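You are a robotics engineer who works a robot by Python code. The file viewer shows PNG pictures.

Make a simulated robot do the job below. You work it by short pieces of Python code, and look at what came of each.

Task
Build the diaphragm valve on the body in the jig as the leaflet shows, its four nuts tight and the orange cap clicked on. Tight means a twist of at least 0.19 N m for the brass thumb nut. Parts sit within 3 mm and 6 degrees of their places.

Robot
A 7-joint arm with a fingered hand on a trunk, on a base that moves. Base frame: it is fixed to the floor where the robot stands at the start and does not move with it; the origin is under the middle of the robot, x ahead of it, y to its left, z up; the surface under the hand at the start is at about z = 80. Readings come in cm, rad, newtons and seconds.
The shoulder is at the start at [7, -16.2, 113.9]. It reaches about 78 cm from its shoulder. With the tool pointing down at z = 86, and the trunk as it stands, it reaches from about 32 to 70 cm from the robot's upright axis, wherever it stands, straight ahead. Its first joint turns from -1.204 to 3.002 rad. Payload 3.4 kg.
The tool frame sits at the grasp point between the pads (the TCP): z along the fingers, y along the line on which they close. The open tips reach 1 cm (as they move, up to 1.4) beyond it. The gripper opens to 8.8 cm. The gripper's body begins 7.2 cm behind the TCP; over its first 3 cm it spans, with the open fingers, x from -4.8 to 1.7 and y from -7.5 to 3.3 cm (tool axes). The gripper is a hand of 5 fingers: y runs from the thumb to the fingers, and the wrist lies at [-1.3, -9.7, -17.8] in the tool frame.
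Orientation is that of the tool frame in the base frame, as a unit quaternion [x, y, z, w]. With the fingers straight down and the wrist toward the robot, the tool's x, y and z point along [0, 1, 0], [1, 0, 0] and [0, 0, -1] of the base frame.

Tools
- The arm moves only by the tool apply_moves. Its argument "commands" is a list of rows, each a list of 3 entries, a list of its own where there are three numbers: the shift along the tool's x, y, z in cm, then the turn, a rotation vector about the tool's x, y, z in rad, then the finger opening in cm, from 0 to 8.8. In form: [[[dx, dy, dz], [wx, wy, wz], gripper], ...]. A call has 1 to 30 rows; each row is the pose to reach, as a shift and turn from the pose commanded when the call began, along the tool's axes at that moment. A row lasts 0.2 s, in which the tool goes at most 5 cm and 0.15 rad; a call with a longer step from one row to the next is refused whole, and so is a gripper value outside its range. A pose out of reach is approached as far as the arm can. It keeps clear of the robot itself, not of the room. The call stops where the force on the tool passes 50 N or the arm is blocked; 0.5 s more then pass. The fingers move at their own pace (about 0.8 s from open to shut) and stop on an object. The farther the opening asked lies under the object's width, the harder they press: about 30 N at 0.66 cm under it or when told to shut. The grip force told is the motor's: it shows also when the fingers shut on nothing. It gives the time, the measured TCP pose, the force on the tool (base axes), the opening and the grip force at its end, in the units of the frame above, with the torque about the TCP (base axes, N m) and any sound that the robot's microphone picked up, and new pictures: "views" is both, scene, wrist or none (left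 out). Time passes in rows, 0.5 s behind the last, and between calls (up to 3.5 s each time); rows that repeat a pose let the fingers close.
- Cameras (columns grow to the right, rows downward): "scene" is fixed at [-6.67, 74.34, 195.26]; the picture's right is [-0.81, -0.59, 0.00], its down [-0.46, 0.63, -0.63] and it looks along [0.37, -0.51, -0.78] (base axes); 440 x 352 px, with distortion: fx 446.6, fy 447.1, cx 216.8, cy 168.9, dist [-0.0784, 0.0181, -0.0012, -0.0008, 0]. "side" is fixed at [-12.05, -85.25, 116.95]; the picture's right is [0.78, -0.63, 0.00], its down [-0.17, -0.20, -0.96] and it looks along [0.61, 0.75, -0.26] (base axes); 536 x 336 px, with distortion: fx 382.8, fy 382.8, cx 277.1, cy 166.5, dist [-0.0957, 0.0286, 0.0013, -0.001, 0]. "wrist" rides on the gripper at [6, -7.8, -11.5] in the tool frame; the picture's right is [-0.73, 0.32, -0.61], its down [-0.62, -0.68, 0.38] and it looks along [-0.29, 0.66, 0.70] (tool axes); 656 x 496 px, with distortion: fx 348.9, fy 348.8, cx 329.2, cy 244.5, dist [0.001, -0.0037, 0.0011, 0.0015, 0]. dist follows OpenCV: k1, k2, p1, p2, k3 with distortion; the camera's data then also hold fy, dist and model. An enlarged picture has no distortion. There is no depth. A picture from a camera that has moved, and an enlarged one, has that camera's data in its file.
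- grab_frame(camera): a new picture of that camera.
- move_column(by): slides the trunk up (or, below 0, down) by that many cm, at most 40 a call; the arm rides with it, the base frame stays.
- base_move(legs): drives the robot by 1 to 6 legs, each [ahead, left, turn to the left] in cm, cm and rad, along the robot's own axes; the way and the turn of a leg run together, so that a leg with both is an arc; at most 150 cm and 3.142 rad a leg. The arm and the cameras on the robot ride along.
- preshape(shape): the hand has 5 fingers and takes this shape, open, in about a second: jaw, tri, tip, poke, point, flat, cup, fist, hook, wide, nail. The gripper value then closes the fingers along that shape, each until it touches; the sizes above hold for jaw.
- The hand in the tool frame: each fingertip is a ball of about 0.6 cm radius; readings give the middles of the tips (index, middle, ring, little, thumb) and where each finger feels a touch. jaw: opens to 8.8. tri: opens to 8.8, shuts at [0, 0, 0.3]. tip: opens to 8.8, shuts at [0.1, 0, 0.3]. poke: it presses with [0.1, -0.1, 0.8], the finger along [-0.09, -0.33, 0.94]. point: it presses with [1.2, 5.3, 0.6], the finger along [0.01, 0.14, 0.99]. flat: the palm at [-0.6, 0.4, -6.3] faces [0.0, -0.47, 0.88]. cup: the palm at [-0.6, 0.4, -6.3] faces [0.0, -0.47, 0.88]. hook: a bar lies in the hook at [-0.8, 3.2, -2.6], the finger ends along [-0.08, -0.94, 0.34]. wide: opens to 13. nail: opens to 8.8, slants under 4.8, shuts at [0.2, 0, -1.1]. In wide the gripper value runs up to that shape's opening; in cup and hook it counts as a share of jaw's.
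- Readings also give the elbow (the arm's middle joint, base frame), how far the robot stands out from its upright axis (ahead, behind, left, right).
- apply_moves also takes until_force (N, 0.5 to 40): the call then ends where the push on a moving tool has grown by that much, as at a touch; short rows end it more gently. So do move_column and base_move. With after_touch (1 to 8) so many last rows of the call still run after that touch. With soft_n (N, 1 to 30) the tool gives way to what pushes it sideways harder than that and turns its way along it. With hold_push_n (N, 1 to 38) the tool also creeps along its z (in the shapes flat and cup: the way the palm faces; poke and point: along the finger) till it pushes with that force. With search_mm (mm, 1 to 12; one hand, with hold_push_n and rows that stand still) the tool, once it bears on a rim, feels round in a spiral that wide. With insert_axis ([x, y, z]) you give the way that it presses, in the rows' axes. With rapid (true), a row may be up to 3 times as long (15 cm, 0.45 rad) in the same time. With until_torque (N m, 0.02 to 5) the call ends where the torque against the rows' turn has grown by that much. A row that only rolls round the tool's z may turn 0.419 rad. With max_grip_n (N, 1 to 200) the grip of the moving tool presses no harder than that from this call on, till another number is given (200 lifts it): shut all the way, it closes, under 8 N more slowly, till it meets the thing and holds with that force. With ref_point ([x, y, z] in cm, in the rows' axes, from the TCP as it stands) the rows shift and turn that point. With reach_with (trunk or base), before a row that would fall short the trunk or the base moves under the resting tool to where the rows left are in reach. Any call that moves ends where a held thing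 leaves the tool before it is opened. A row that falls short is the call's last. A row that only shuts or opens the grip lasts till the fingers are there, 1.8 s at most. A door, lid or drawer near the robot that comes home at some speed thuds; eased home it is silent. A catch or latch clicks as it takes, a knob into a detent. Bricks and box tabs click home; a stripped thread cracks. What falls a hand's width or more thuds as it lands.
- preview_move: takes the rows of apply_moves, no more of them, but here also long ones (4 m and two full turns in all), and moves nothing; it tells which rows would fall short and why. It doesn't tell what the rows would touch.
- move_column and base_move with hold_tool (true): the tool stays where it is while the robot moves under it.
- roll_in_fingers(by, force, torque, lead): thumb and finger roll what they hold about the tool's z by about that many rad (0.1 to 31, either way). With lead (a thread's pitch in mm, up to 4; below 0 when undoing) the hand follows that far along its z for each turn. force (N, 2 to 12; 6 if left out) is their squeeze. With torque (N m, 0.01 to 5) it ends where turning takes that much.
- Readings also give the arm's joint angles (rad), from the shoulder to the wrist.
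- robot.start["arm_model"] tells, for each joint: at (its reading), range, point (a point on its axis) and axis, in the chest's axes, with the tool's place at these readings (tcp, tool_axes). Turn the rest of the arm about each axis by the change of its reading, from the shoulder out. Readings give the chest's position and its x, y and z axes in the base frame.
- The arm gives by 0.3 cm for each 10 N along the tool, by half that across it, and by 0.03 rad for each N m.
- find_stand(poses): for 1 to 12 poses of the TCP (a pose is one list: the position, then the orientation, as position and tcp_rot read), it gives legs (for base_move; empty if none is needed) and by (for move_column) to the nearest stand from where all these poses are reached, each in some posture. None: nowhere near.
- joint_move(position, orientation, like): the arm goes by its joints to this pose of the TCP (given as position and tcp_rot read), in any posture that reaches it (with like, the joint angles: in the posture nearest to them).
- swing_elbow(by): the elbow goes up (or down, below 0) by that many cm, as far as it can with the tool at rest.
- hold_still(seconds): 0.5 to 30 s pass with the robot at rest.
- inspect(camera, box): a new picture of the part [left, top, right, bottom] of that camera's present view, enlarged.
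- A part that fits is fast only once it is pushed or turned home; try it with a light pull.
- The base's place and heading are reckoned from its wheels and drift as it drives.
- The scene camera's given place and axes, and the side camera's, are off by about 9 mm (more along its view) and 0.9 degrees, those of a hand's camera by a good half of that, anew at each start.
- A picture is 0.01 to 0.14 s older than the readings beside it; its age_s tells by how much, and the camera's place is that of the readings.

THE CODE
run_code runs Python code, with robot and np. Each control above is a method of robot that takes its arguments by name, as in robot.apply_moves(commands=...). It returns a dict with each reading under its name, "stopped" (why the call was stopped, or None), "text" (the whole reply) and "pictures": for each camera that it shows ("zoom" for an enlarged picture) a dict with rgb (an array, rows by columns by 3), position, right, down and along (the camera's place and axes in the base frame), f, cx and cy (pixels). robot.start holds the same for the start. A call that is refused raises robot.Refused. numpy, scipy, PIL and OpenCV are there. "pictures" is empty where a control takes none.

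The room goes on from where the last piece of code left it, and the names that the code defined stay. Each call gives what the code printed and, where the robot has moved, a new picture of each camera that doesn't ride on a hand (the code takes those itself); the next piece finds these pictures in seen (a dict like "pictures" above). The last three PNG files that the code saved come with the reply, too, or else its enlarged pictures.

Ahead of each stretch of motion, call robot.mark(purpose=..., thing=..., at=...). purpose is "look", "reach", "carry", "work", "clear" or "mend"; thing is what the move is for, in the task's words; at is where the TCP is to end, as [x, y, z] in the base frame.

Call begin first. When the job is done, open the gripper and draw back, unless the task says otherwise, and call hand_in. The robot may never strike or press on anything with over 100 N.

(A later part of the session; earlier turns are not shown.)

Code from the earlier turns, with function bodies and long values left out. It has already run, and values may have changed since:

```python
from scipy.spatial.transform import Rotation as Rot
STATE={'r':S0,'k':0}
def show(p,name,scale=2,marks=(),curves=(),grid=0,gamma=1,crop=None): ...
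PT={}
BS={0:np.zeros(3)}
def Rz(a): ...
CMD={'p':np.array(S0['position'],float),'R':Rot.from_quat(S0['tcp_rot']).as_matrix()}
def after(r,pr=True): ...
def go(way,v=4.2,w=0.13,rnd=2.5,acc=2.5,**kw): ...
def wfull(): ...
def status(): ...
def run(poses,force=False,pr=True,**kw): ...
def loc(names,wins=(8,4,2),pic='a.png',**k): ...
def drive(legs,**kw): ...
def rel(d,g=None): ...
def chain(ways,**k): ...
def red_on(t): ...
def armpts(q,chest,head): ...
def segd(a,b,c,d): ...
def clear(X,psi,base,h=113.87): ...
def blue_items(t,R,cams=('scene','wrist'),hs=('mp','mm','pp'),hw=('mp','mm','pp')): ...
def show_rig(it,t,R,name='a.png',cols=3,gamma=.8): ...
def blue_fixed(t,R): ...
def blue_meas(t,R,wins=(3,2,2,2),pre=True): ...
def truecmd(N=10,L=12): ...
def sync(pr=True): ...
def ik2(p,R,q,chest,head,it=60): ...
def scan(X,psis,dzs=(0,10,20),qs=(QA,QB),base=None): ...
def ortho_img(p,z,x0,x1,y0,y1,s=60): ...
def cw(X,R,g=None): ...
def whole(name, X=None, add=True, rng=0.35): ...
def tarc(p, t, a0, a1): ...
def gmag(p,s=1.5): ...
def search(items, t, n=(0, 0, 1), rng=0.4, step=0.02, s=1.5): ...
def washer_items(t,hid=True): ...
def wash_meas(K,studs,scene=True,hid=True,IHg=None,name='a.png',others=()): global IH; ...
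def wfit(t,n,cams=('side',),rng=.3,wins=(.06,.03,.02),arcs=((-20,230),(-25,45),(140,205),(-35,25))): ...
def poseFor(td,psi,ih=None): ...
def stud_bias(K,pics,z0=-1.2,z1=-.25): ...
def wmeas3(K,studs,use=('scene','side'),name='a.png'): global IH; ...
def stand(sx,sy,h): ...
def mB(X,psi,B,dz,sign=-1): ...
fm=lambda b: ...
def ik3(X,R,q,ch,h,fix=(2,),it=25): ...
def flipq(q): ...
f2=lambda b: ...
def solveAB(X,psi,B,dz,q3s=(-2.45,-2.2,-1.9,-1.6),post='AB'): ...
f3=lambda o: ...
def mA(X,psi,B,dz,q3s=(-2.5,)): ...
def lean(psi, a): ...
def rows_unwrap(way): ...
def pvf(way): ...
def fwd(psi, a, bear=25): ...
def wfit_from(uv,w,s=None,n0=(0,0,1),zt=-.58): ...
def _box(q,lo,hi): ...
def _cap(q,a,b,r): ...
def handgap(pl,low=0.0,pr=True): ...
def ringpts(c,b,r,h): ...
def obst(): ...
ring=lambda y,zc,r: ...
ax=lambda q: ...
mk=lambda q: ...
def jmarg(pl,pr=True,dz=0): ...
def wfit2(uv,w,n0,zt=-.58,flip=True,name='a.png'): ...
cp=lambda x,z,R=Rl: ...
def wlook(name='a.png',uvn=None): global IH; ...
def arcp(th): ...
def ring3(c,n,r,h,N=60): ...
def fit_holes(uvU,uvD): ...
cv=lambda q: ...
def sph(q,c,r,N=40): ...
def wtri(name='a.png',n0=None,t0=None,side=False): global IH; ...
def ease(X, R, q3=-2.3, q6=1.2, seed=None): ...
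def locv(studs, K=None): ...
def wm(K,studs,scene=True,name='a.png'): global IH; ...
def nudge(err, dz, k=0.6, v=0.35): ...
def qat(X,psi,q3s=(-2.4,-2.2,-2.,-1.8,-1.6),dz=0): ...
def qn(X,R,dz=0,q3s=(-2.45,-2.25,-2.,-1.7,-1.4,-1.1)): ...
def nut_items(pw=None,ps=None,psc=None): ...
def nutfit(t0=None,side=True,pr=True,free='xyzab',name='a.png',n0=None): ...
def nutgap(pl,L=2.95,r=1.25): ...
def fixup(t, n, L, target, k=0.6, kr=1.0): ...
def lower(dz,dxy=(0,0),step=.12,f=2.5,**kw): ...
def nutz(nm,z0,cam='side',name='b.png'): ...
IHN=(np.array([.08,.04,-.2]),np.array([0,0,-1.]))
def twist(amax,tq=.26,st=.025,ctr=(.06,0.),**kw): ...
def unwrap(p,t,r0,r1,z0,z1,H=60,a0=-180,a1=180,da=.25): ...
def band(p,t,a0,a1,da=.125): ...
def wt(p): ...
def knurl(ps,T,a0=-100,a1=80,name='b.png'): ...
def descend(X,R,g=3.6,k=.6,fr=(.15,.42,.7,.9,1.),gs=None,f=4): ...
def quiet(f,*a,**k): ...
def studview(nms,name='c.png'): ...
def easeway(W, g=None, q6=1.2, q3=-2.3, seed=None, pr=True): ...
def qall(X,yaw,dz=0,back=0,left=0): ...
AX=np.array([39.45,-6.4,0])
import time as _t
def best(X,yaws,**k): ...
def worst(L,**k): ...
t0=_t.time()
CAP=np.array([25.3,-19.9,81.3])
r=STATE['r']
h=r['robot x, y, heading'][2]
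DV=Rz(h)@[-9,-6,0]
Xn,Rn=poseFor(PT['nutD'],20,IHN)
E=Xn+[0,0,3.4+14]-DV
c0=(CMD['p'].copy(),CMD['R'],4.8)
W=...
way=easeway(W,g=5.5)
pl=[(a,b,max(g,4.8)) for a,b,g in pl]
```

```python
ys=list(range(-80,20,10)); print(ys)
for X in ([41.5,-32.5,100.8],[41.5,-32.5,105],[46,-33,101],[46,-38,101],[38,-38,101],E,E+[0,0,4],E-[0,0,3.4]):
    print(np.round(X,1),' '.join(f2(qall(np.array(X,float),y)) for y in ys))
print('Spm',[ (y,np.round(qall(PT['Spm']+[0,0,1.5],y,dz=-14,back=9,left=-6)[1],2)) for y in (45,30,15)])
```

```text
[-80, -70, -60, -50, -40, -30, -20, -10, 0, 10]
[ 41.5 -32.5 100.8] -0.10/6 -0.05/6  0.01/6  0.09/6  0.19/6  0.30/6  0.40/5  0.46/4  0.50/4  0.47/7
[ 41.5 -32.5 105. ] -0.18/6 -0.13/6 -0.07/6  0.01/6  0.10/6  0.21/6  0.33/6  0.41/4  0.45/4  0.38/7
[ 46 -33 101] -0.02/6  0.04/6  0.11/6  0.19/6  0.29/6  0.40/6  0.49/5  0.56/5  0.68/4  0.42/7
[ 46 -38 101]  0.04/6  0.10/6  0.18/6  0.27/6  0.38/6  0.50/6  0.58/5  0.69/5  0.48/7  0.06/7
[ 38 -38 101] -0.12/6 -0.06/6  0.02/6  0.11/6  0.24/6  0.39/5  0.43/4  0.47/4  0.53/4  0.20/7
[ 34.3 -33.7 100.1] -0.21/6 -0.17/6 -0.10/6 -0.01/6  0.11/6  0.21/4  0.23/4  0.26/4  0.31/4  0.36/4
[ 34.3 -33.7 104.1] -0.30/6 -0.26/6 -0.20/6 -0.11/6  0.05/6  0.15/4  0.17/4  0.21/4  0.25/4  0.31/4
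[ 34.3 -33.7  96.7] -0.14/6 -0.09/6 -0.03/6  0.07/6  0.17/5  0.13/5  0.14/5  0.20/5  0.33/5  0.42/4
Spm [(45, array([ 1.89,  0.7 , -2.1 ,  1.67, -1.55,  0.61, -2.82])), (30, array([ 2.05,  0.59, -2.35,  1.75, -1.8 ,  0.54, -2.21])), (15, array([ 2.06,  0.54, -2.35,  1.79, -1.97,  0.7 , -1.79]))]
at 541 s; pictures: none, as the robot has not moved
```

```python
Xn,Rn=poseFor(PT['nutD'],-8,IHN); E=Xn+[0,0,3.4+14]-DV
W=[(43.9,-2.0,98.6,-222),(47.6,-4.5,101.5,-203),(48.8,-17,101.5,-160),(48.5,-28,101.5,-108,1.22),(46,-35,101.5,-52,1.25),(40.5,-35.5,101,-25,1.25),(*E,-8)]
way=easeway(W,g=5.5)
pl=[c0]+chain([(way,dict(v=3.8,w=.145,rnd=2.0,acc=3))]); pl=[(a,b,max(g,4.8)) for a,b,g in pl]; print(len(pl)); jmarg(pl); print(handgap(pl))
```

```text
ease [  43.9   -2.    98.6 -222. ] tilt 0.0 q [ 1.66  0.37 -2.3   1.17 -0.45  1.15  1.13] 0.0 m 0.26 6
ease [  47.6   -4.5  101.5 -203. ] tilt 11.7 q [ 1.74  0.4  -2.3   1.17 -0.57  1.19  0.91] 0.0 m 0.23 6
ease [  48.8  -17.   101.5 -160. ] tilt 26.8 q [ 1.83  0.68 -2.3   1.45 -1.14  1.2   0.34] 0.0 m 0.21 6
ease [  48.5  -28.   101.5 -108. ] tilt 23.2 q [ 1.87  0.97 -2.3   1.66 -1.76  1.22 -0.48] 0.0 m 0.19 6
ease [ 46.  -35.  101.5 -52. ] tilt 0.0 q [ 1.86  1.2  -2.3   1.85 -2.28  1.24 -1.22] 0.0 m 0.18 6
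ease [ 40.5 -35.5 101.  -25. ] tilt 0.0 q [ 1.9   1.54 -2.3   2.07 -2.45  1.01 -1.72] 0.0 m 0.27 3
ease [ 34.2 -33.7 100.1  -8. ] tilt 0.0 q [ 1.89  1.8  -2.3   2.25 -2.47  0.88 -2.09] 0.0 m 0.27 3
31
jm 0.30/6 0.28/6 0.25/6 0.25/6 0.24/6 0.23/6 0.22/6 0.23/6 0.24/6 0.25/6 0.26/6 0.25/6 0.24/6 0.24/6 0.24/6 0.24/6 0.25/6 0.28/6 0.25/6 0.26/6 0.30/6 0.24/5 0.11/5 -0.01/5 -0.10/5 -0.13/5 -0.07/5 0.11/5 0.23/5 0.24/5 0.27/4 q [ 1.87  1.8  -2.29  2.25 -2.47  0.88 -2.09]
1.0ti 1.8ti 2.6fi 3.0fi 2.8ti 1.7ti 2.0ti 2.7ti 3.4fi 4.7fi 6.7fi 8.3fi 9.1fi 10.4fi 11.6fi 12.5fi 13.6fi 14.9fi 15.1ti 15.4ti 15.9ti 16.7ti 17.5ti 18.3ti 18.9ti 18.9ti 19.2ti 19.7ti 19.9ti 20.2ti 19.9ti | min (np.float64(1.0455821665025333), 'tips', array([43.6, -2.5, 95.7]))
1.0455821665025333
at 541 s; pictures: none, as the robot has not moved
```

```python
def qtrack(pl,q3,seed=None):
    r=STATE['r']; ch=np.array(r['chest position']); h=r['robot x, y, heading'][2]; q=np.array(r['joint angles'] if seed is None else seed); o=[]
    for p_,R_,g in pl:
        q[2]+=np.clip(q3-q[2],-.1,.1); q,e,m,el=ik3(p_,R_,q,ch,h,it=15); o.append(q.copy())
    return np.array(o)
for q3 in (-2.4,-2.2,-2.0,-1.8,-1.6):
    Q=qtrack(pl,q3); print(q3,'q5',np.round(Q[14:,4],2)); print('     q6',np.round(Q[14:,5],2))
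print(pvf(pl[:30]))
```

```text
-2.4 q5 [-1.64 -1.77 -1.9  -2.03 -2.18 -2.34 -2.48 -2.62 -2.76 -2.88 -2.97 -2.99 -2.96 -2.82 -2.55 -2.24 -2.46]
     q6 [1.14 1.14 1.13 1.11 1.11 1.11 1.08 1.03 0.96 0.85 0.73 0.61 0.48 0.36 0.28 0.26 0.92]
-2.2 q5 [-1.72 -1.84 -1.96 -2.08 -2.21 -2.35 -2.49 -2.62 -2.75 -2.87 -2.97 -3.01 -3.03 -3.01 -3.01 -2.97 -2.49]
     q6 [1.26 1.25 1.23 1.2  1.19 1.17 1.12 1.06 0.97 0.86 0.73 0.61 0.48 0.34 0.23 0.16 0.86]
-2.0 q5 [-1.79 -1.9  -2.01 -2.11 -2.24 -2.37 -2.5  -2.62 -2.74 -2.86 -2.96 -3.02 -3.08 -3.14  2.95  2.7  -2.51]
     q6 [1.37 1.35 1.32 1.28 1.25 1.22 1.16 1.08 0.99 0.87 0.74 0.61 0.47 0.34 0.23 0.17 0.82]
-1.8 q5 [-1.86 -1.96 -2.05 -2.15 -2.27 -2.39 -2.51 -2.63 -2.74 -2.86 -2.96 -3.03 -3.12  3.04  2.73  2.4  -2.53]
     q6 [1.46 1.44 1.4  1.34 1.3  1.26 1.19 1.1  1.   0.87 0.74 0.61 0.47 0.34 0.25 0.22 0.79]
-1.6 q5 [-1.92 -2.01 -2.1  -2.18 -2.29 -2.41 -2.52 -2.63 -2.74 -2.85 -2.96 -3.04  3.13  2.95  2.57  2.24 -2.56]
     q6 [1.55 1.51 1.47 1.4  1.35 1.3  1.22 1.12 1.01 0.88 0.74 0.61 0.47 0.34 0.28 0.27 0.77]
would fall short: row 25 (row 25: joint 5 at its end (1 is at the shoulder); short by 1.0 cm and 0.122 rad; another posture of the arm reaches the las
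at 541 s; pictures: scene, side
```

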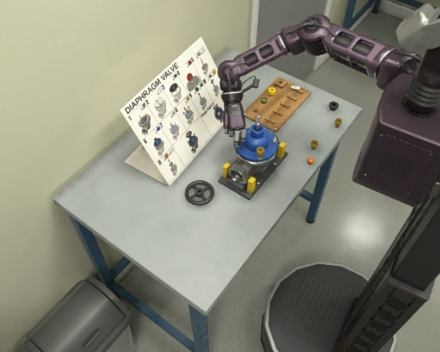

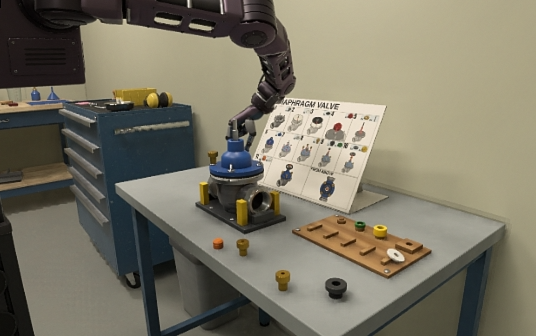

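```python
from scipy.spatial.transform import Slerp
def plan(way,v=4.2,w=0.13,rnd=2.5,acc=2.5):
    P=[CMD['p']]+[np.array(a[0],float) for a in way]; Rs=[CMD['R']]+[a[1] for a in way]; G=[CMD['g']]+[a[2] for a in way]
    L=[max(np.linalg.norm(P[i+1]-P[i])/v,Rot.from_matrix(Rs[i].T@Rs[i+1]).magnitude()/w,1e-3) for i in range(len(way))]
    s=np.r_[0,np.cumsum(L)]; ds=min(0.02,s[-1]/50); u=np.linspace(0,s[-1],int(s[-1]/ds)+1)
    Qd=Slerp(s,Rot.from_matrix(np.array(Rs)))(np.clip(u,0,s[-1])).as_quat()
    for i in range(1,len(Qd)):
        if Qd[i]@Qd[i-1]<0: Qd[i]*=-1
    Y=np.array([np.r_[P[i],G[i]] for i in range(len(P))]); Yd=np.c_[np.stack([np.interp(u,s,Y[:,j]) for j in range(4)],1),Qd]
    if len(way)>1 and rnd>0:
        k=min(int(rnd/v/ds),len(u)-2)
        if k>1:
            pad=np.vstack([2*Yd[0]-Yd[k:0:-1],Yd,2*Yd[-1]-Yd[-2:-k-2:-1]]); ker=np.hanning(2*k+1);ker/=ker.sum()
            Yd=np.stack([np.convolve(pad[:,j],ker,'valid') for j in range(8)],1)
    n=1
    while True:
        vel=np.minimum(1,np.minimum(np.arange(1,n+1),np.arange(n,0,-1))/acc)
        if vel.sum()>=s[-1]-1e-6: break
        n+=1
    uu=np.cumsum(vel)/vel.sum()*s[-1]; Yr=np.stack([np.interp(uu,u,Yd[:,j]) for j in range(8)],1)
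    out=[(y[:3],Rot.from_quat(y[4:]).as_matrix(),float(np.clip(y[3],0,8.8))) for y in Yr]; out[-1]=(P[-1],Rs[-1],G[-1]); return out
pl=[c0]+chain([(way,dict(v=3.8,w=.145,rnd=2.0,acc=2.5))]); pl=[(a,b,max(g,4.8)) for a,b,g in pl]; print(len(pl)); jmarg(pl); print(handgap(pl))
print(pvf(pl[:30]))
```

```text
31
jm 0.30/6 0.27/6 0.24/6 0.25/6 0.24/6 0.22/6 0.21/6 0.21/6 0.22/6 0.22/6 0.23/6 0.21/6 0.20/6 0.19/6 0.18/6 0.19/6 0.19/6 0.21/6 0.19/6 0.18/6 0.17/6 0.16/6 0.17/6 0.18/6 0.20/6 0.24/6 0.31/6 0.39/6 0.36/4 0.29/4 0.27/4 q [ 1.74  1.78 -2.18  2.25 -2.49  0.85 -2.04]
1.0ti 2.0ti 2.8fi 3.0fi 2.6ti 1.6ti 2.1ti 2.9ti 3.6fi 5.0fi 6.9fi 8.8fi 9.7fi 11.1fi 12.3fi 13.2fi 14.3fi 15.0ti 15.3ti 15.7ti 16.2ti 17.0ti 17.6ti 18.2ti 18.7ti 18.7ca 19.2ti 19.8ti 20.1ti 20.1ti 19.9ti | min (np.float64(1.0455821665025333), 'tips', array([43.6, -2.5, 95.7]))
1.0455821665025333
ok
at 541 s; pictures: scene, side
```

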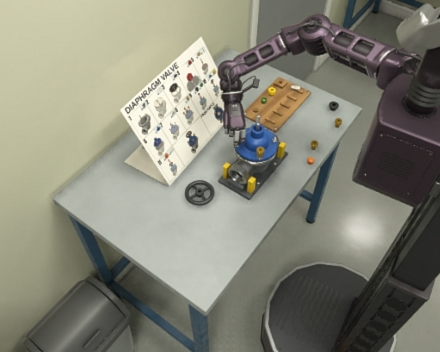

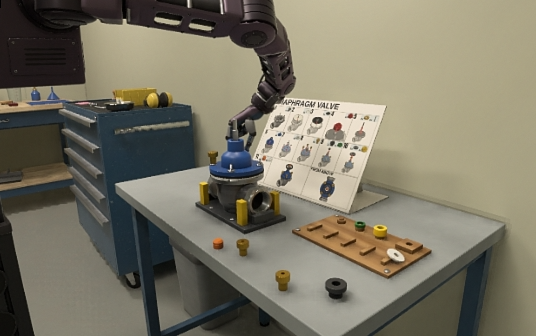

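```python
robot.mark(purpose='clear',thing='brass thumb nut',at=[float(v) for v in pl[3][0]])
r=run(pl[:1],pr=False)
robot.mark(purpose='reach',thing='brass thumb nut',at=[float(v) for v in cw(Xn,Rn)[0]])
r=run(pl[1:])
assert r['stopped'] is None
r=drive([[-9,-6,0]]); sync()
status(); show(wfull(),'a.png',1.3,gamma=.8)
print(nutz('Spp',96.0,cam='scene'))
```

```text
NOT RUN: would fall short: row 25 (row 25: joint 3, 6 at its end (1 is at the shoulder); short by 1.5 cm and 5.201 rad; another posture of the arm reaches the last pose; with reach_with the robot looks for a place from which the rows are in reach)

Traceback (most recent call last):
  File "code254", line 4, in <module>
    r=run(pl[1:])
RuntimeError: reach
at 544 s; pictures: scene, side
```

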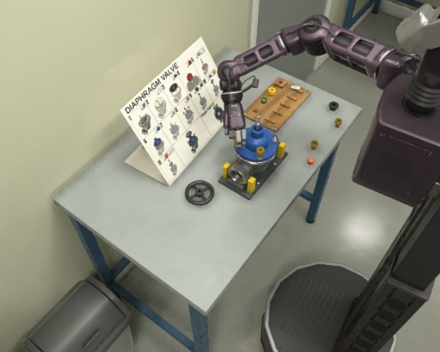

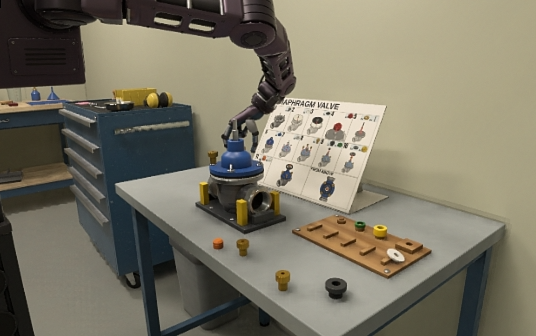

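```python
def run2(pl,**kw):
    assert len(pl)<=30
    t_=pvf(pl); assert t_=='ok',t_
    r=robot.apply_moves(commands=rows_unwrap(pl),**kw)
    CMD['p'],CMD['R'],CMD['g']=pl[-1]; after(r)
    if r['stopped']: sync()
    return r
print(np.round([np.r_[a[0],a[1],a[2]] for a in rows_unwrap(pl[1:])][::5],2))
r=run2(pl[1:])
assert r['stopped'] is None
r=drive([[-9,-6,0]]); sync()
status(); show(wfull(),'a.png',1.3,gamma=.8)
print(nutz('Spp',96.0,cam='scene'))
```

```text
[[ -0.26   0.12  -1.45   0.01  -0.01  -0.05   4.8 ]
 [  1.25  -7.68  -6.04   0.26  -0.23  -0.62   5.5 ]
 [  7.29 -15.33  -6.14   0.43  -0.31  -1.3    5.5 ]
 [ 12.52 -20.74  -6.2    0.44  -0.29  -2.01   5.5 ]
 [ 17.53 -23.98  -6.19   0.23  -0.11  -2.7    5.5 ]
 [ 23.2  -23.2   -5.72   0.03   0.05  -3.38   5.5 ]]
t 551.0 stop None pos [33.63, -34.03, 100.11] dcmd [-0.022  0.048  0.044] drot(mrad) [ 2.6 -3.   3.7] F [-0.4, -0.1, 0.5] M [0.02, -0.01, 0.0] g 5.29 0.1
  q [1.77, 1.772, -2.215, 2.246, -2.496, 0.857, -2.046] tips [[0.7, 3.29, 0.32], [-0.73, 3.34, 0.31], [-2.1, -0.52, -4.64], [-3.08, -0.75, -5.24], [-0.06, -3.37, 0.23]] {"joints allow a turn about the tool's z of": [0.698, -0.524]}
t 552.6 stop None pos [25.09, -41.33, 100.08] dcmd [-0.1   0.13 -0.15] drot(mrad) [4.3 1.1 2. ] F [-0.1, -0.7, 0.4] M [0.02, -0.01, 0.0] g 5.29 0.0
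  q [1.77, 1.77, -2.215, 2.244, -2.492, 0.857, -2.046] tips [[0.7, 3.29, 0.32], [-0.73, 3.34, 0.31], [-2.1, -0.52, -4.64], [-3.08, -0.75, -5.24], [-0.06, -3.37, 0.23]] 
[-14.04, -7.2, 0.099] [-14.01, -7.39, 129.41] [-5.94, -53.05, 126.86]
sync [-0.018  0.129 -0.164] [ 4.2 -0.1  4.6] 0.017 17
true [ 25.681 -41.107  99.955] true-cmd [-0.151 -0.055 -0.11 ] rot [-0.7  0.9  0.1] true-read [-0.069 -0.055 -0.125]
rev [43.673 -2.243 96.021] tilt deg [0. 0.] scs6/32:1.08 scc15/40:0.61 scc24/50:0.83 scs8/20:1.21 scc38/50:0.57 
[43.673 -2.243 96.021]
at 553 s; pictures: scene, side, a.png, b.png
```

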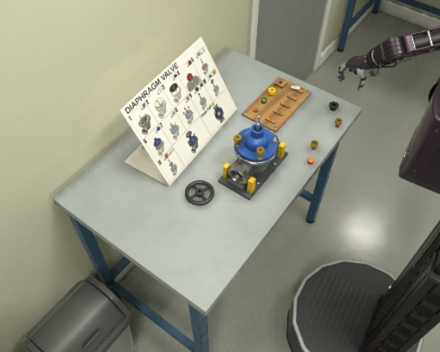

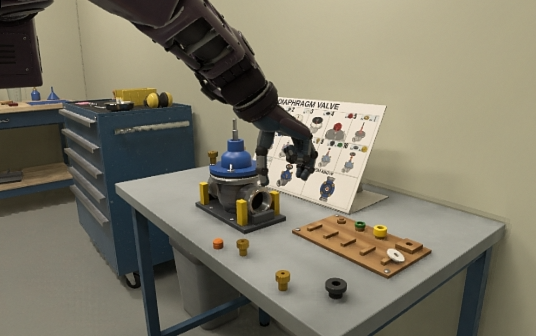

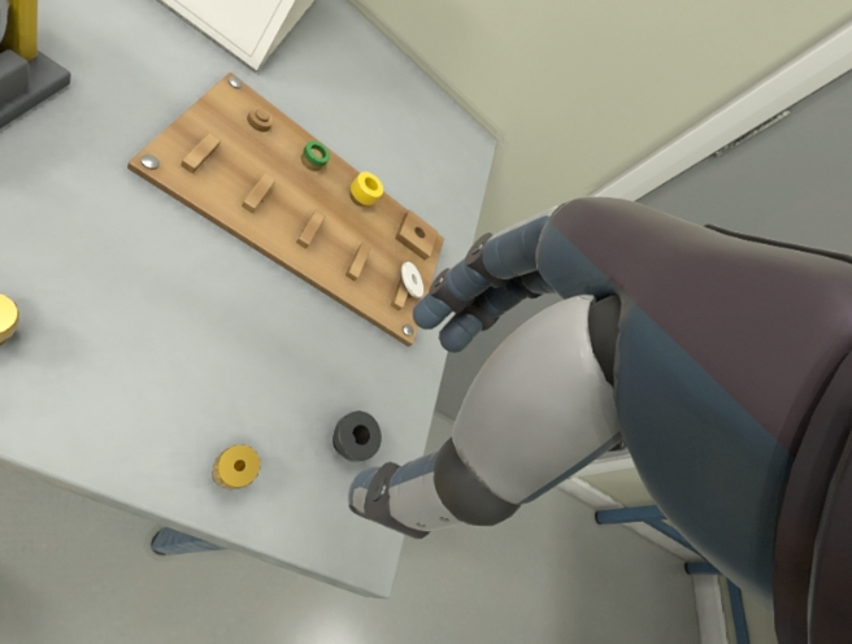

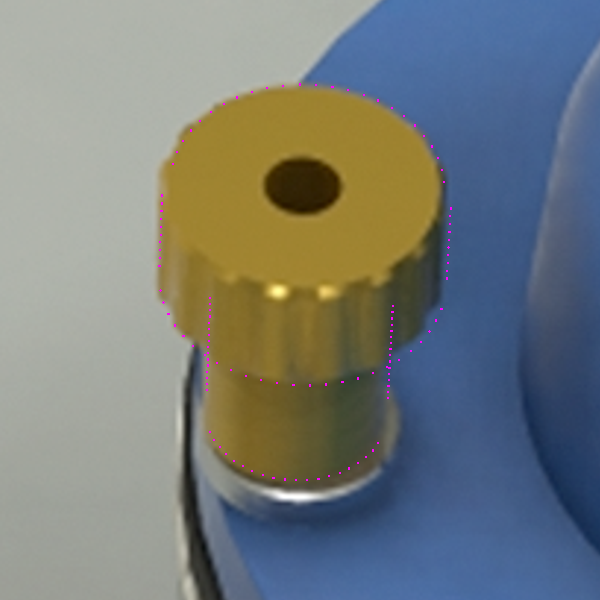

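```python
quiet(loc,['nutD','gland'],pic='b.png',pol=None,wins=(30,12,6,3,2)); 
try: quiet(wlook)
except Exception as e: print('wlook',e)
status(); print(BS[STATE['b']])
r=after(robot.preshape(shape='tip'),False); CMD['g']=8.8
r=robot.move_column(by=-14); CMD['p']=CMD['p']+[0,0,-14]; after(r); sync()
quiet(loc,['nutD','gland'],pic=None,pol=None,wins=(20,12,6,3,2)); p,Rt=status(); print('nut in tool',Rt.T@(PT['nutD']-p))
show(wfull(),'a.png',1.3,gamma=.8)
```

```text
nutD X=[ 25.795 -40.512  82.866] r=0.338 rms=0.06 n=80 d [-0.15   0.011  0.   ]
gland X=[ 31.199 -47.618  82.158] r=0.744 rms=0.08 n=80 d [-0.161  0.031  0.   ]
 big Smm wrist 160 [-4.594 -0.151]
station [-0.    -0.     0.     0.003  0.004  0.033]
green X=[ 53.7   -34.434  82.242] r=0.746 rms=0.11 n=80 d [-0.021  0.001  0.   ]
yellow X=[ 53.715 -39.93   82.989] r=0.755 rms=0.07 n=80 d [-0.013  0.01   0.   ]
true [ 25.813 -41.109 100.   ] true-cmd [-0.145 -0.051 -0.066] rot [-0.8  0.6  0.1] true-read [-0.062 -0.051 -0.08 ]
true [ 25.813 -41.109 100.   ] true-cmd [-0.145 -0.051 -0.066] rot [-0.8  0.6  0.1] true-read [-0.062 -0.051 -0.08 ]
[0.351 0.426 0.01 ]
t 555.8 stop None pos [25.3, -41.25, 86.18] dcmd [0.128 0.081 0.114] drot(mrad) [-1.2  2.7 -2.5] F [0.0, -0.1, 0.5] M [0.0, 0.01, -0.02] g 8.28 0.1
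  q [1.723, 1.765, -2.169, 2.246, -2.489, 0.855, -2.039] tips [[0.01, 4.88, 0.19], [-0.78, -0.35, -3.96], [-2.1, -0.52, -4.64], [-3.08, -0.75, -5.24], [0.12, -5.01, 0.07]] 
sync [ 0.028 -0.025 -0.032] [ 0.3  0.2 -0.3] 0.013 17
nutD X=[ 25.949 -40.529  82.864] r=0.340 rms=0.07 n=80 d [ 0.005 -0.005  0.   ]
gland X=[ 31.355 -47.648  82.156] r=0.735 rms=99.00 n=0 d [0. 0. 0.]
   rejected gland
 big Smm wrist 160 [-4.603 -0.152]
station [ 0.     0.    -0.    -0.002  0.002 -0.002]
true [ 25.925 -40.956  86.076] true-cmd [-0.058  0.125  0.042] rot [-3.   2.2  1. ] true-read [-0.157  0.017 -0.104]
nut in tool [ 0.427 -0.033  3.212]
at 556 s; pictures: scene, side, b.png, a.png
```

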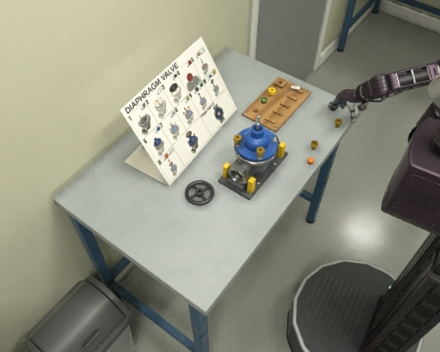

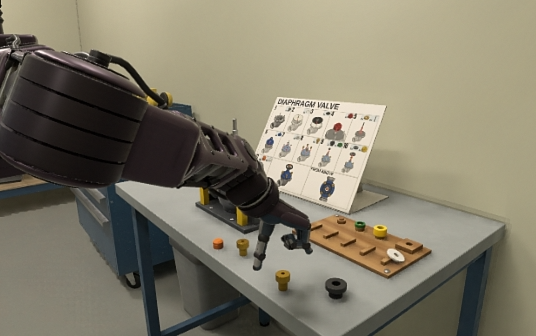

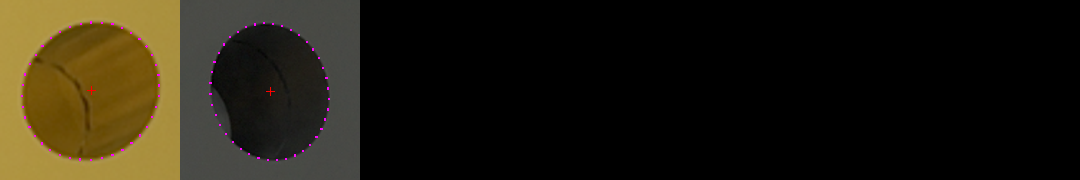

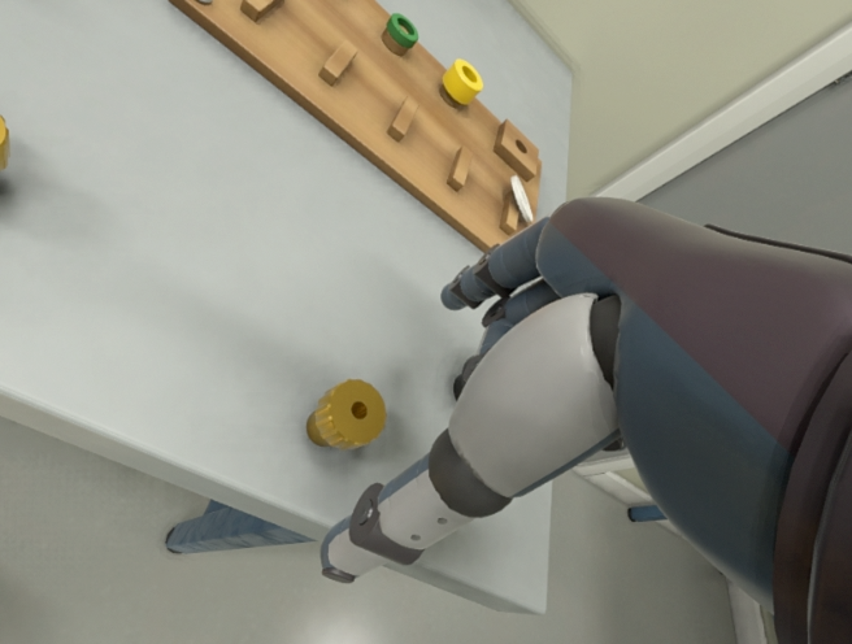

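```python
def picknut(nm,yaw):
    Xn,Rn=poseFor(PT[nm],yaw,IHN)
    r=descend(Xn+[0,0,.05],Rn,g=3.4)
    t,n,ih=nutfit(t0=PT[nm],n0=(0,0,1),free='xyz'); d=ih[0]-IHN[0]; print('d',d)
    assert np.abs(d).max()<.45
    if abs(d[0])>.07 or abs(d[1])>.15 or abs(d[2])>.15:
        c=rel(np.clip(d,-.3,.3)*[1,.7,.8],2.9); r=run([c]); t,n,ih=nutfit(t0=PT[nm],n0=(0,0,1),free='xyz')
    assert abs(ih[0][0]-.08)<.11
    c=(CMD['p'].copy(),CMD['R'],0.0); r=run([c,c],max_grip_n=8)
    return nutfit(t0=PT[nm],n0=(0,0,1))
t,n,ih=picknut('nutD',-8)
```

```text
t 557.9 stop None pos [25.0, -40.77, 82.81] dcmd [-0.149  0.177  0.096] drot(mrad) [ 3.   2.6 -2.8] F [-0.1, -0.1, -0.5] M [-0.02, -0.01, 0.0] g 3.5 0.1
  q [1.651, 1.684, -2.262, 2.197, -2.679, 0.775, -1.84] tips [[0.0, 2.48, 0.26], [-0.78, -0.35, -3.96], [-2.1, -0.52, -4.64], [-3.08, -0.75, -5.24], [0.02, -2.46, 0.38]] {"joints allow a turn about the tool's z of": [0.873, -0.349]}
rev [ 25.915 -40.507  82.93 ] tilt deg [0. 0.] wrc38/40:0.08 wrc85/90:0.09 wrs13/20:0.36 wrc38/40:0.12 
in hand [ 0.07   0.157 -0.159] [ 0.001 -0.003 -1.   ] foot [ 25.915 -40.507  79.98 ]
d [-0.01   0.117  0.041]
t 559.6 stop None pos [25.02, -40.77, 82.8] dcmd [-0.129  0.177  0.086] drot(mrad) [ 3.   2.6 -2.8] F [-0.9, 0.4, -0.6] M [-0.02, -0.04, 0.01] g 1.9 8.2
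  q [1.651, 1.684, -2.264, 2.197, -2.679, 0.775, -1.84] tips [[0.12, 1.48, 0.37], [-0.72, -0.36, -4.68], [-2.12, -0.65, -5.07], [-2.98, -0.81, -5.66], [-0.05, -1.48, 0.2]] {'mean force': [0.04, -0.01, -0.03], 'touch': [[0.09, 1.23, 0.32], None, None, None, [-0.04, -1.15, 0.21]], "joints allow a turn about the tool's z of": [0.873, -0.349]}
rev [ 25.841 -40.504  82.925] tilt deg [ 0.6  -0.55] wrc40/40:0.05 wrc67/90:0.04 wrs13/20:0.35 wrc38/40:0.05 
in hand [ 0.058  0.064 -0.164] [-0.007  0.008 -1.   ] foot [ 25.81  -40.475  79.975]
at 560 s; pictures: scene, side, a.png
```

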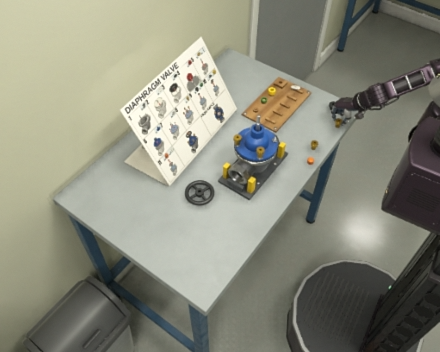

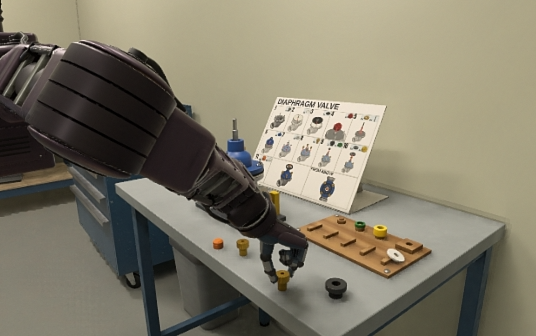

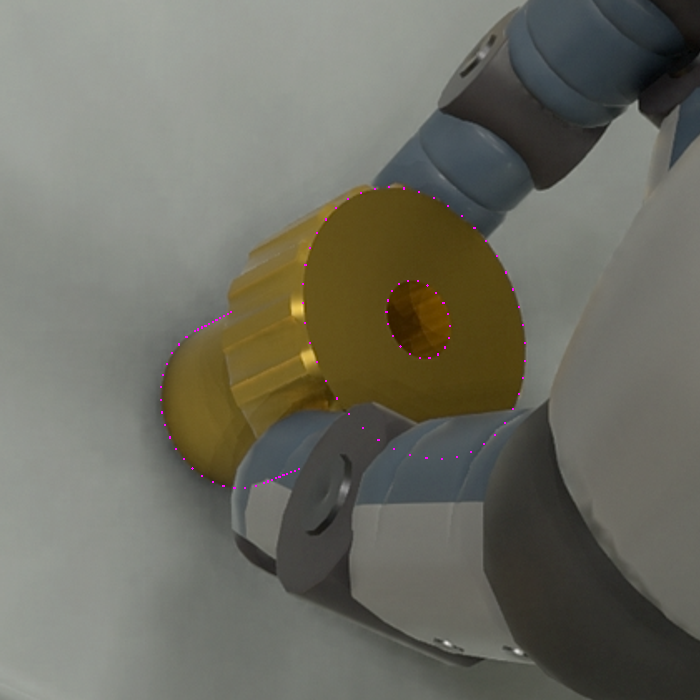

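```python
IH=(ih[0]+[.02,0,.03],np.array([.003,.02,-1.]))
Xh,Rh=poseFor(PT['Spm']+[0,0,2.95+.75],40)
W=[(28,-38,88,-5),(35,-29,96,10),(42.8,-15.5,100.5,34)]
way=easeway(W)+[cw(Xh+[0,0,1.4],Rh),cw(Xh,Rh)]; way=[(CMD['p']+[0,0,2.5],CMD['R'],0.)]+way
pl=chain([(way,dict(v=3.2,w=.12,rnd=2.5,acc=3.5))]); print(len(pl)); m=jmarg(pl); print(handgap(pl,low=3.0)); print(nutgap(pl)); print(pvf(pl))
c=cw(*poseFor(PT['Spm']+[0,0,1.55],40)); tw=[(c[0],Rz(-a)@c[1],1.5) for a in (0,.2,.4,.6)]; print(handgap(tw,low=.6)); jmarg(pl+tw)
```

```text
ease [ 28 -38  88  -5] tilt 0.0 q [ 1.92  1.68 -2.3   2.26 -2.44  0.92 -2.04] 0.0 m 0.25 4
ease [ 35 -29  96  10] tilt 0.0 q [ 2.14  1.3  -2.3   2.17 -2.09  0.91 -2.15] 0.0 m 0.27 3
ease [ 42.8 -15.5 100.5  34. ] tilt 0.0 q [ 2.14  0.76 -2.3   1.78 -1.56  0.61 -2.6 ] 0.0 m 0.27 3
17
jm 0.22/5 0.28/4 0.26/4 0.25/4 0.25/4 0.27/4 0.30/4 0.34/4 0.38/4 0.44/4 0.51/4 0.58/4 0.48/7 0.39/7 0.36/7 0.36/7 0.37/7 q [ 1.98  0.67 -2.18  1.71 -1.61  0.58 -2.63]
23.4fi 23.1fi 21.5fi 19.5fi 17.5fi 15.6fi 13.8ti 12.0ti 9.9ti 8.1ti 6.8ti 5.3ti 4.8ti 4.2ti 2.4ti 1.4ti 1.1ti | min (np.float64(1.133587801294114), 'tips', array([ 43.7, -10.7,  98. ]))
1.133587801294114
[34.8 34.5 32.9 30.6 28.3 26.  23.7 21.4 18.8 16.2 13.6 11.1  8.8  6.6  4.8  4.1  4. ]
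ok
1.2ti 0.9ti 0.5ti 0.1ti | min (np.float64(0.1370846780984185), 'tips', array([ 43.7, -10.7,  95.8]))
0.1370846780984185
jm 0.22/5 0.28/4 0.26/4 0.25/4 0.25/4 0.27/4 0.30/4 0.34/4 0.38/4 0.44/4 0.51/4 0.58/4 0.48/7 0.39/7 0.36/7 0.36/7 0.37/7 0.42/7 0.75/4 0.62/6 0.48/6 q [ 1.95  0.57 -2.18  1.81 -2.08  0.93 -1.63]
at 560 s; pictures: scene, side
```

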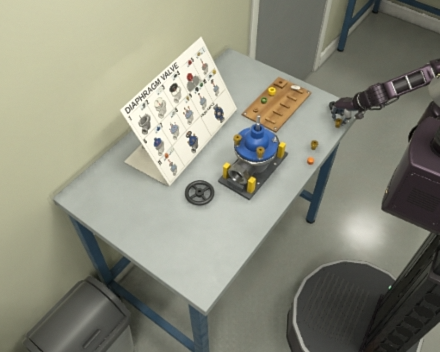

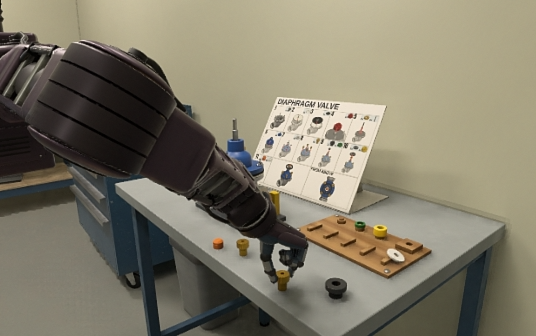

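```python
robot.mark(purpose='carry',thing='brass thumb nut',at=[float(v) for v in cw(Xh,Rh)[0]])
r=run2(pl,max_grip_n=8)
show(wfull(),'b.png',1.3,gamma=.8)
status(); t,n,ih=nutfit(); print('err',t-2.95*n-PT['Spm'])
```

```text
t 563.7 stop None pos [43.24, -10.91, 97.92] dcmd [ 0.03   0.25  -0.071] drot(mrad) [3.2 0.5 0.6] F [-0.5, 0.3, -0.7] M [0.0, 0.01, -0.02] g 1.8 7.7
  q [1.751, 0.752, -1.82, 1.71, -1.745, 0.813, -2.663] tips [[0.09, 1.64, 0.3], [-0.6, -0.19, -4.91], [-2.1, -0.44, -5.48], [-3.1, -0.53, -5.93], [0.13, -1.49, 0.21]] {'touch': [[-0.04, 1.19, 0.42], None, None, None, [0.05, -1.12, 0.33]], "joints allow a turn about the tool's z of": [2.094, -0.175]}
true [ 43.703 -10.512  97.711] true-cmd [ 0.027  0.186 -0.28 ] rot [ 1.7  2.4 -1.3] true-read [-0.    -0.064 -0.209]
rev [ 43.717 -10.377  97.853] tilt deg [ 0.64 -0.99] wrc40/40:0.06 wrc61/90:0.05 wrs9/20:0.29 wrc31/40:0.07 
in hand [ 0.094  0.1   -0.14 ] [-0.015  0.017 -1.   ] foot [ 43.684 -10.326  94.904]
err [0.012 0.272 0.477]
at 564 s; pictures: scene, side, b.png, a.png
```

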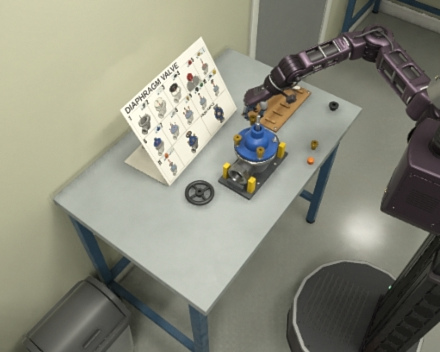

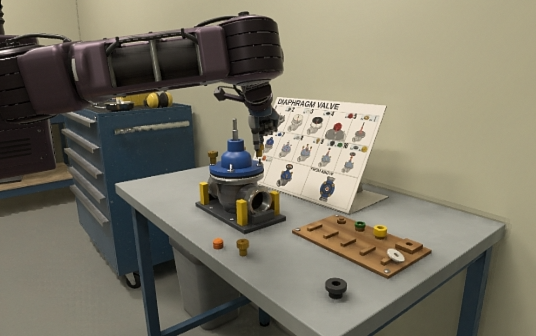

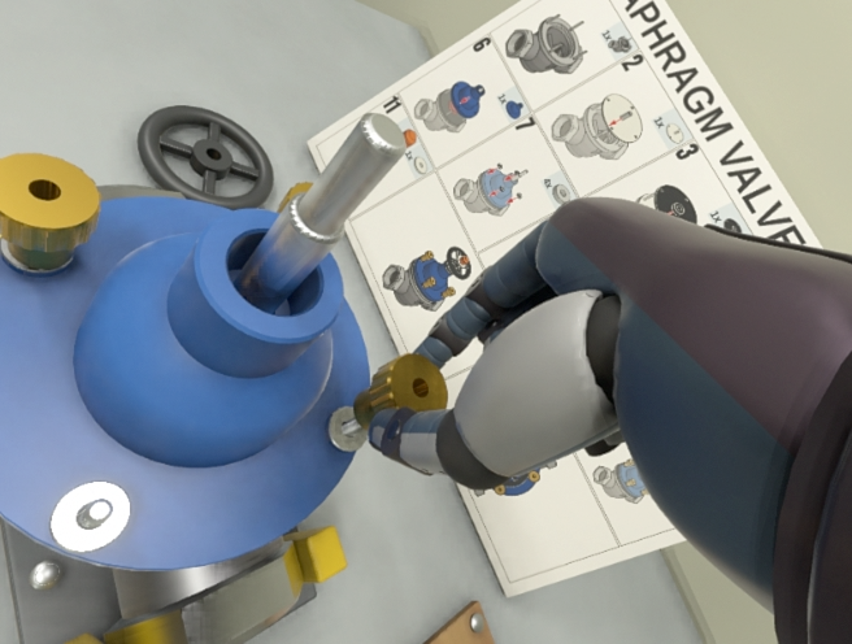

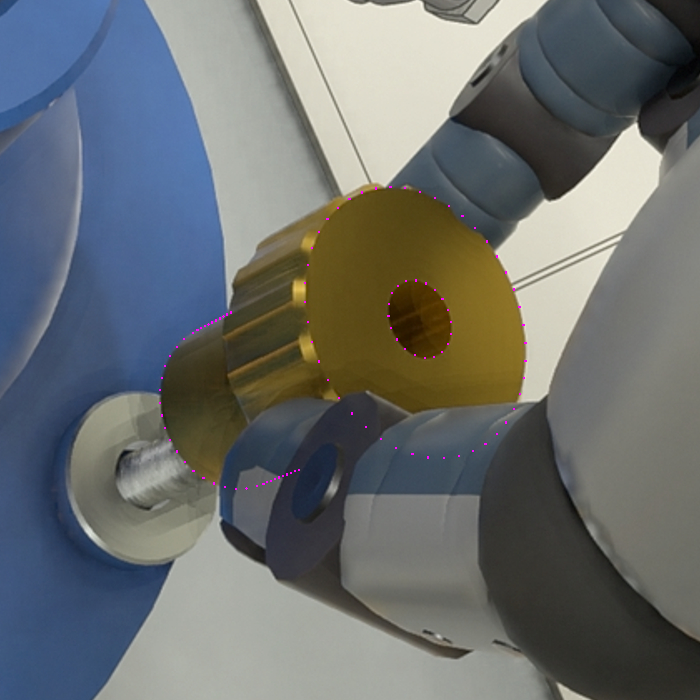

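```python
quiet(loc,['wheel'],pic=None,pol=None,wins=(12,6,3,2)); locv(['Smm']); status(); t,n,ih=nutfit(); print('err',t-2.95*n-PT['Spm']); studview(['Spm','Smm'])
```

```text
wheel X=[47.512 12.426 81.23 ] r=0.544 rms=0.08 n=80 d [-0.011 -0.126  0.   ]
 big Smm wrist 160 [-4.628 -0.154]
station [ 0.    -0.     0.     0.     0.039  0.034]
shift 0.025 0.15 15.1
Smm X=[ 35.347 -10.454  94.43 ] r=0.200 rms=0.38 n=80 [0.028 0.142 0.   ] 
station [ 0.001 -0.     0.001 -0.014 -0.058  0.138]
neck X=[39.496 -6.479 99.032] r=1.318 rms=0.36 n=43 [ 0.083 -0.022  0.   ]
station [ 0.001 -0.     0.001 -0.014 -0.058  0.138]
true [ 43.654 -10.577  97.858] true-cmd [ 0.015  0.147 -0.133] rot [ 2.9  2.1 -0.7] true-read [-0.012 -0.103 -0.062]
rev [ 43.669 -10.441  98.   ] tilt deg [ 0.63 -1.06] wrc40/40:0.06 wrc60/90:0.06 wrs10/20:0.33 wrc31/40:0.04 
in hand [ 0.095  0.102 -0.14 ] [-0.015  0.017 -1.   ] foot [ 43.637 -10.386  95.051]
err [-0.034  0.211  0.621]
at 564 s; pictures: a.png, c.png
```

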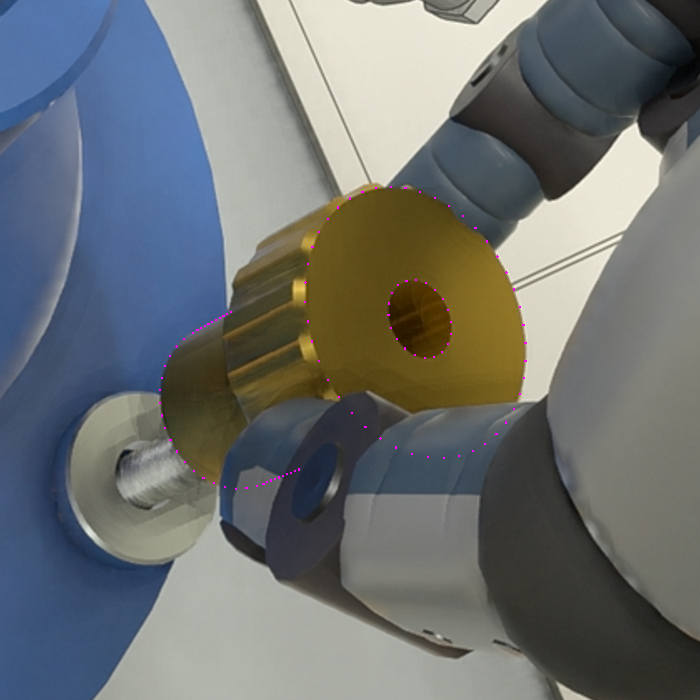

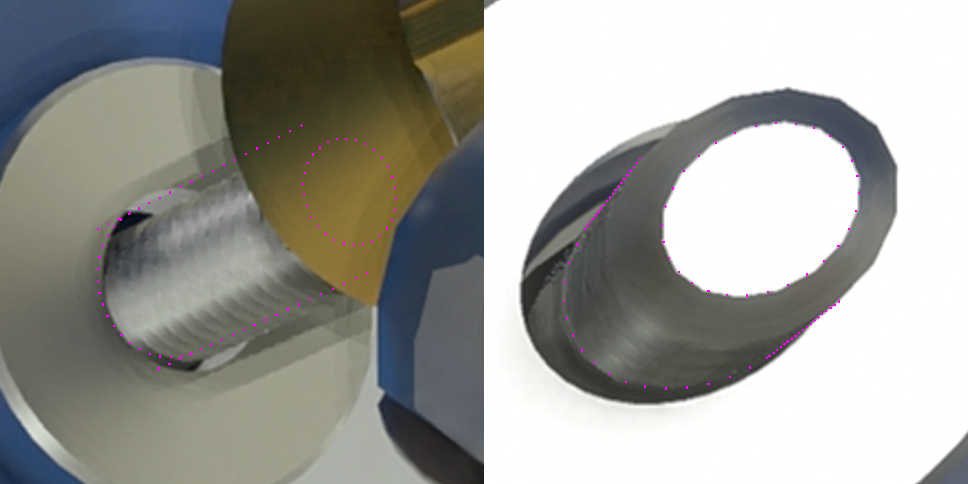

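```python
c=fixup(t,n,2.95,PT['Spm']+[0,0,.2],k=.6,kr=.7); print(c[0]-CMD['p'])
r=go([c],v=.4,w=.03,acc=1.5)
quiet(loc,['wheel'],pic=None,pol=None,wins=(12,6,3,2)); locv(['Smm']); status(); t,n,ih=nutfit(); print('err',t-2.95*n-PT['Spm']); studview(['Spm','Smm'])
```

```text
[ 0.018 -0.116 -0.472]
t 565.2 stop None pos [43.22, -11.04, 97.47] dcmd [-0.008  0.236 -0.049] drot(mrad) [ 3.9  0.6 -1.3] F [0.5, 0.2, -1.9] M [0.01, -0.02, 0.04] g 1.81 7.7
  q [1.749, 0.756, -1.826, 1.724, -1.773, 0.813, -2.648] tips [[0.09, 1.64, 0.3], [-0.6, -0.19, -4.91], [-2.1, -0.44, -5.48], [-3.1, -0.53, -5.93], [-0.01, -1.44, 0.25]] {'touch': [[-0.08, 1.4, 0.3], None, None, None, [-0.01, -1.09, 0.18]], "joints allow a turn about the tool's z of": [2.094, -0.175]}
wheel X=[47.551 12.576 81.23 ] r=0.547 rms=0.06 n=80 d [0.028 0.023 0.   ]
 big Smm wrist 160 [-4.653 -0.161]
station [-0.     0.     0.    -0.01  -0.006 -0.01 ]
shift 0.0 0.05 15.4
Smm X=[ 35.322 -10.537  94.433] r=0.200 rms=0.34 n=80 [0.004 0.058 0.   ] 
station [ 0.     0.     0.    -0.014 -0.054  0.031]
neck X=[39.478 -6.485 99.033] r=1.318 rms=0.33 n=45 [ 0.066 -0.028  0.   ]
station [ 0.     0.     0.    -0.014 -0.054  0.031]
true [ 43.537 -10.75   97.535] true-cmd [-0.111  0.108  0.015] rot [ 3.2 -1.2  0.2] true-read [-0.1   -0.128  0.065]
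rev [ 43.622 -10.662  97.682] tilt deg [-0.17  0.43] wrc40/40:0.05 wrc63/90:0.05 wrs12/20:0.31 wrc33/40:0.05 
in hand [ 0.011  0.124 -0.144] [-0.003  0.023 -1.   ] foot [ 43.63  -10.684  94.732]
err [-0.041 -0.087  0.301]
at 565 s; pictures: scene, side, a.png, c.png
```

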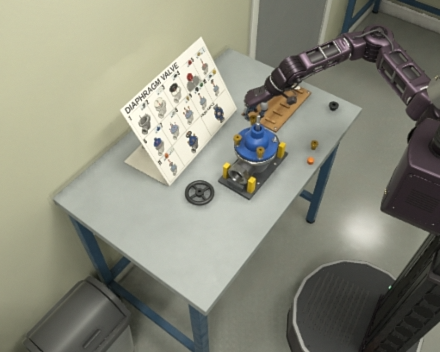

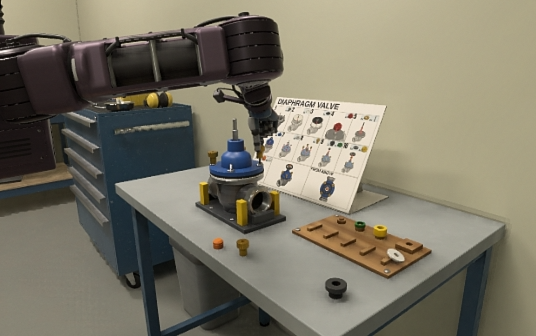

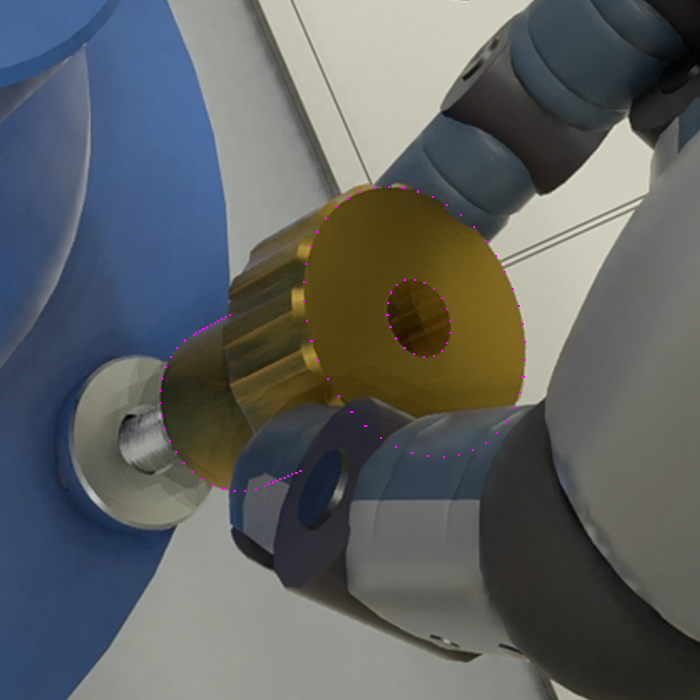

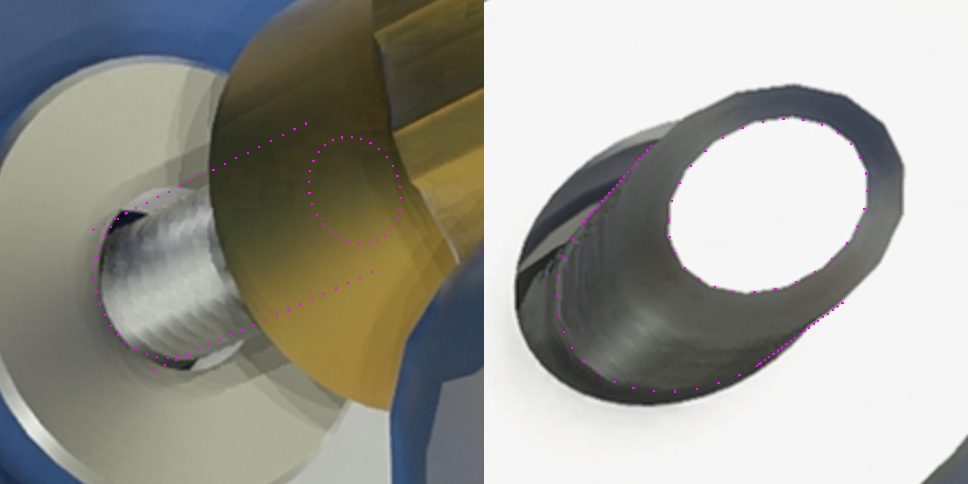

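```python
r=lower(1.6,(.02,.02),f=3.5)
if r['stopped']: sync()
quiet(loc,['wheel'],pic=None,pol=None,wins=(12,6,3,2)); locv(['Smm']); status(); t,n,ih=nutfit(); print('err',t-2.95*n-PT['Spm']); print(nutz('Spm',t[2]))
```

```text
t 568.5 stop stopped in row 14: the force on the tool changed by as much as was asked; the commanded pose now lies on the row's line, as far along as the tool got pos [43.18, -11.12, 96.32] dcmd [-0.068  0.136  0.058] drot(mrad) [ 3.9  0.6 -1.3] F [-0.9, -0.4, 1.1] M [-0.04, 0.02, 0.0] g 1.83 7.9
  q [1.723, 0.752, -1.831, 1.719, -1.799, 0.794, -2.639] tips [[0.09, 1.64, 0.3], [-0.6, -0.19, -4.91], [-2.1, -0.44, -5.48], [-3.1, -0.53, -5.93], [-0.01, -1.44, 0.25]] {'touch': [[-0.05, 1.33, 0.36], None, None, None, [-0.06, -1.14, 0.28]], "joints allow a turn about the tool's z of": [2.094, -0.175], 'stopped in row 14': "the force on the tool changed by as much as was asked; the commanded pose now lies on the row's line, as far along as the tool got"}
sync [-0.009  0.027 -0.03 ] [-4.   1.1  0.8] 0.012 16
wheel X=[47.499 12.491 81.23 ] r=0.546 rms=0.08 n=80 d [-0.024 -0.063  0.   ]
 big Smm wrist 160 [-4.669 -0.164]
station [ 0.    -0.     0.     0.005  0.021  0.022]
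shift 0.025 0.025 15.2
Smm X=[ 35.353 -10.575  94.434] r=0.200 rms=0.35 n=80 [0.035 0.02  0.   ] 
station [ 0.    -0.    -0.    -0.029  0.004  0.043]
neck X=[39.497 -6.503 99.034] r=1.318 rms=0.27 n=47 [ 0.085 -0.047  0.   ]
station [ 0.    -0.    -0.    -0.029  0.004  0.043]
true [ 43.59  -10.739  96.295] true-cmd [-0.062  0.072  0.062] rot [ 7.9 -0.9 -1.1] true-read [-0.001 -0.036 -0.025]
rev [ 43.652 -10.642  96.477] tilt deg [ 0.15 -0.04] wrc40/40:0.05 wrc63/90:0.05 wrs11/20:0.25 wrc31/40:0.10 
in hand [ 0.033  0.114 -0.18 ] [-0.011  0.021 -1.   ] foot [ 43.645 -10.64   93.527]
err [-0.027 -0.043 -0.905]
rev [ 43.671 -10.597  96.437] tilt deg [0. 0.] sis32/32:0.37 sic33/40:0.37 sic17/50:0.71 sis19/20:0.59 sic23/50:0.13 
[ 43.671 -10.597  96.437]
at 569 s; pictures: scene, side, a.png, b.png
```

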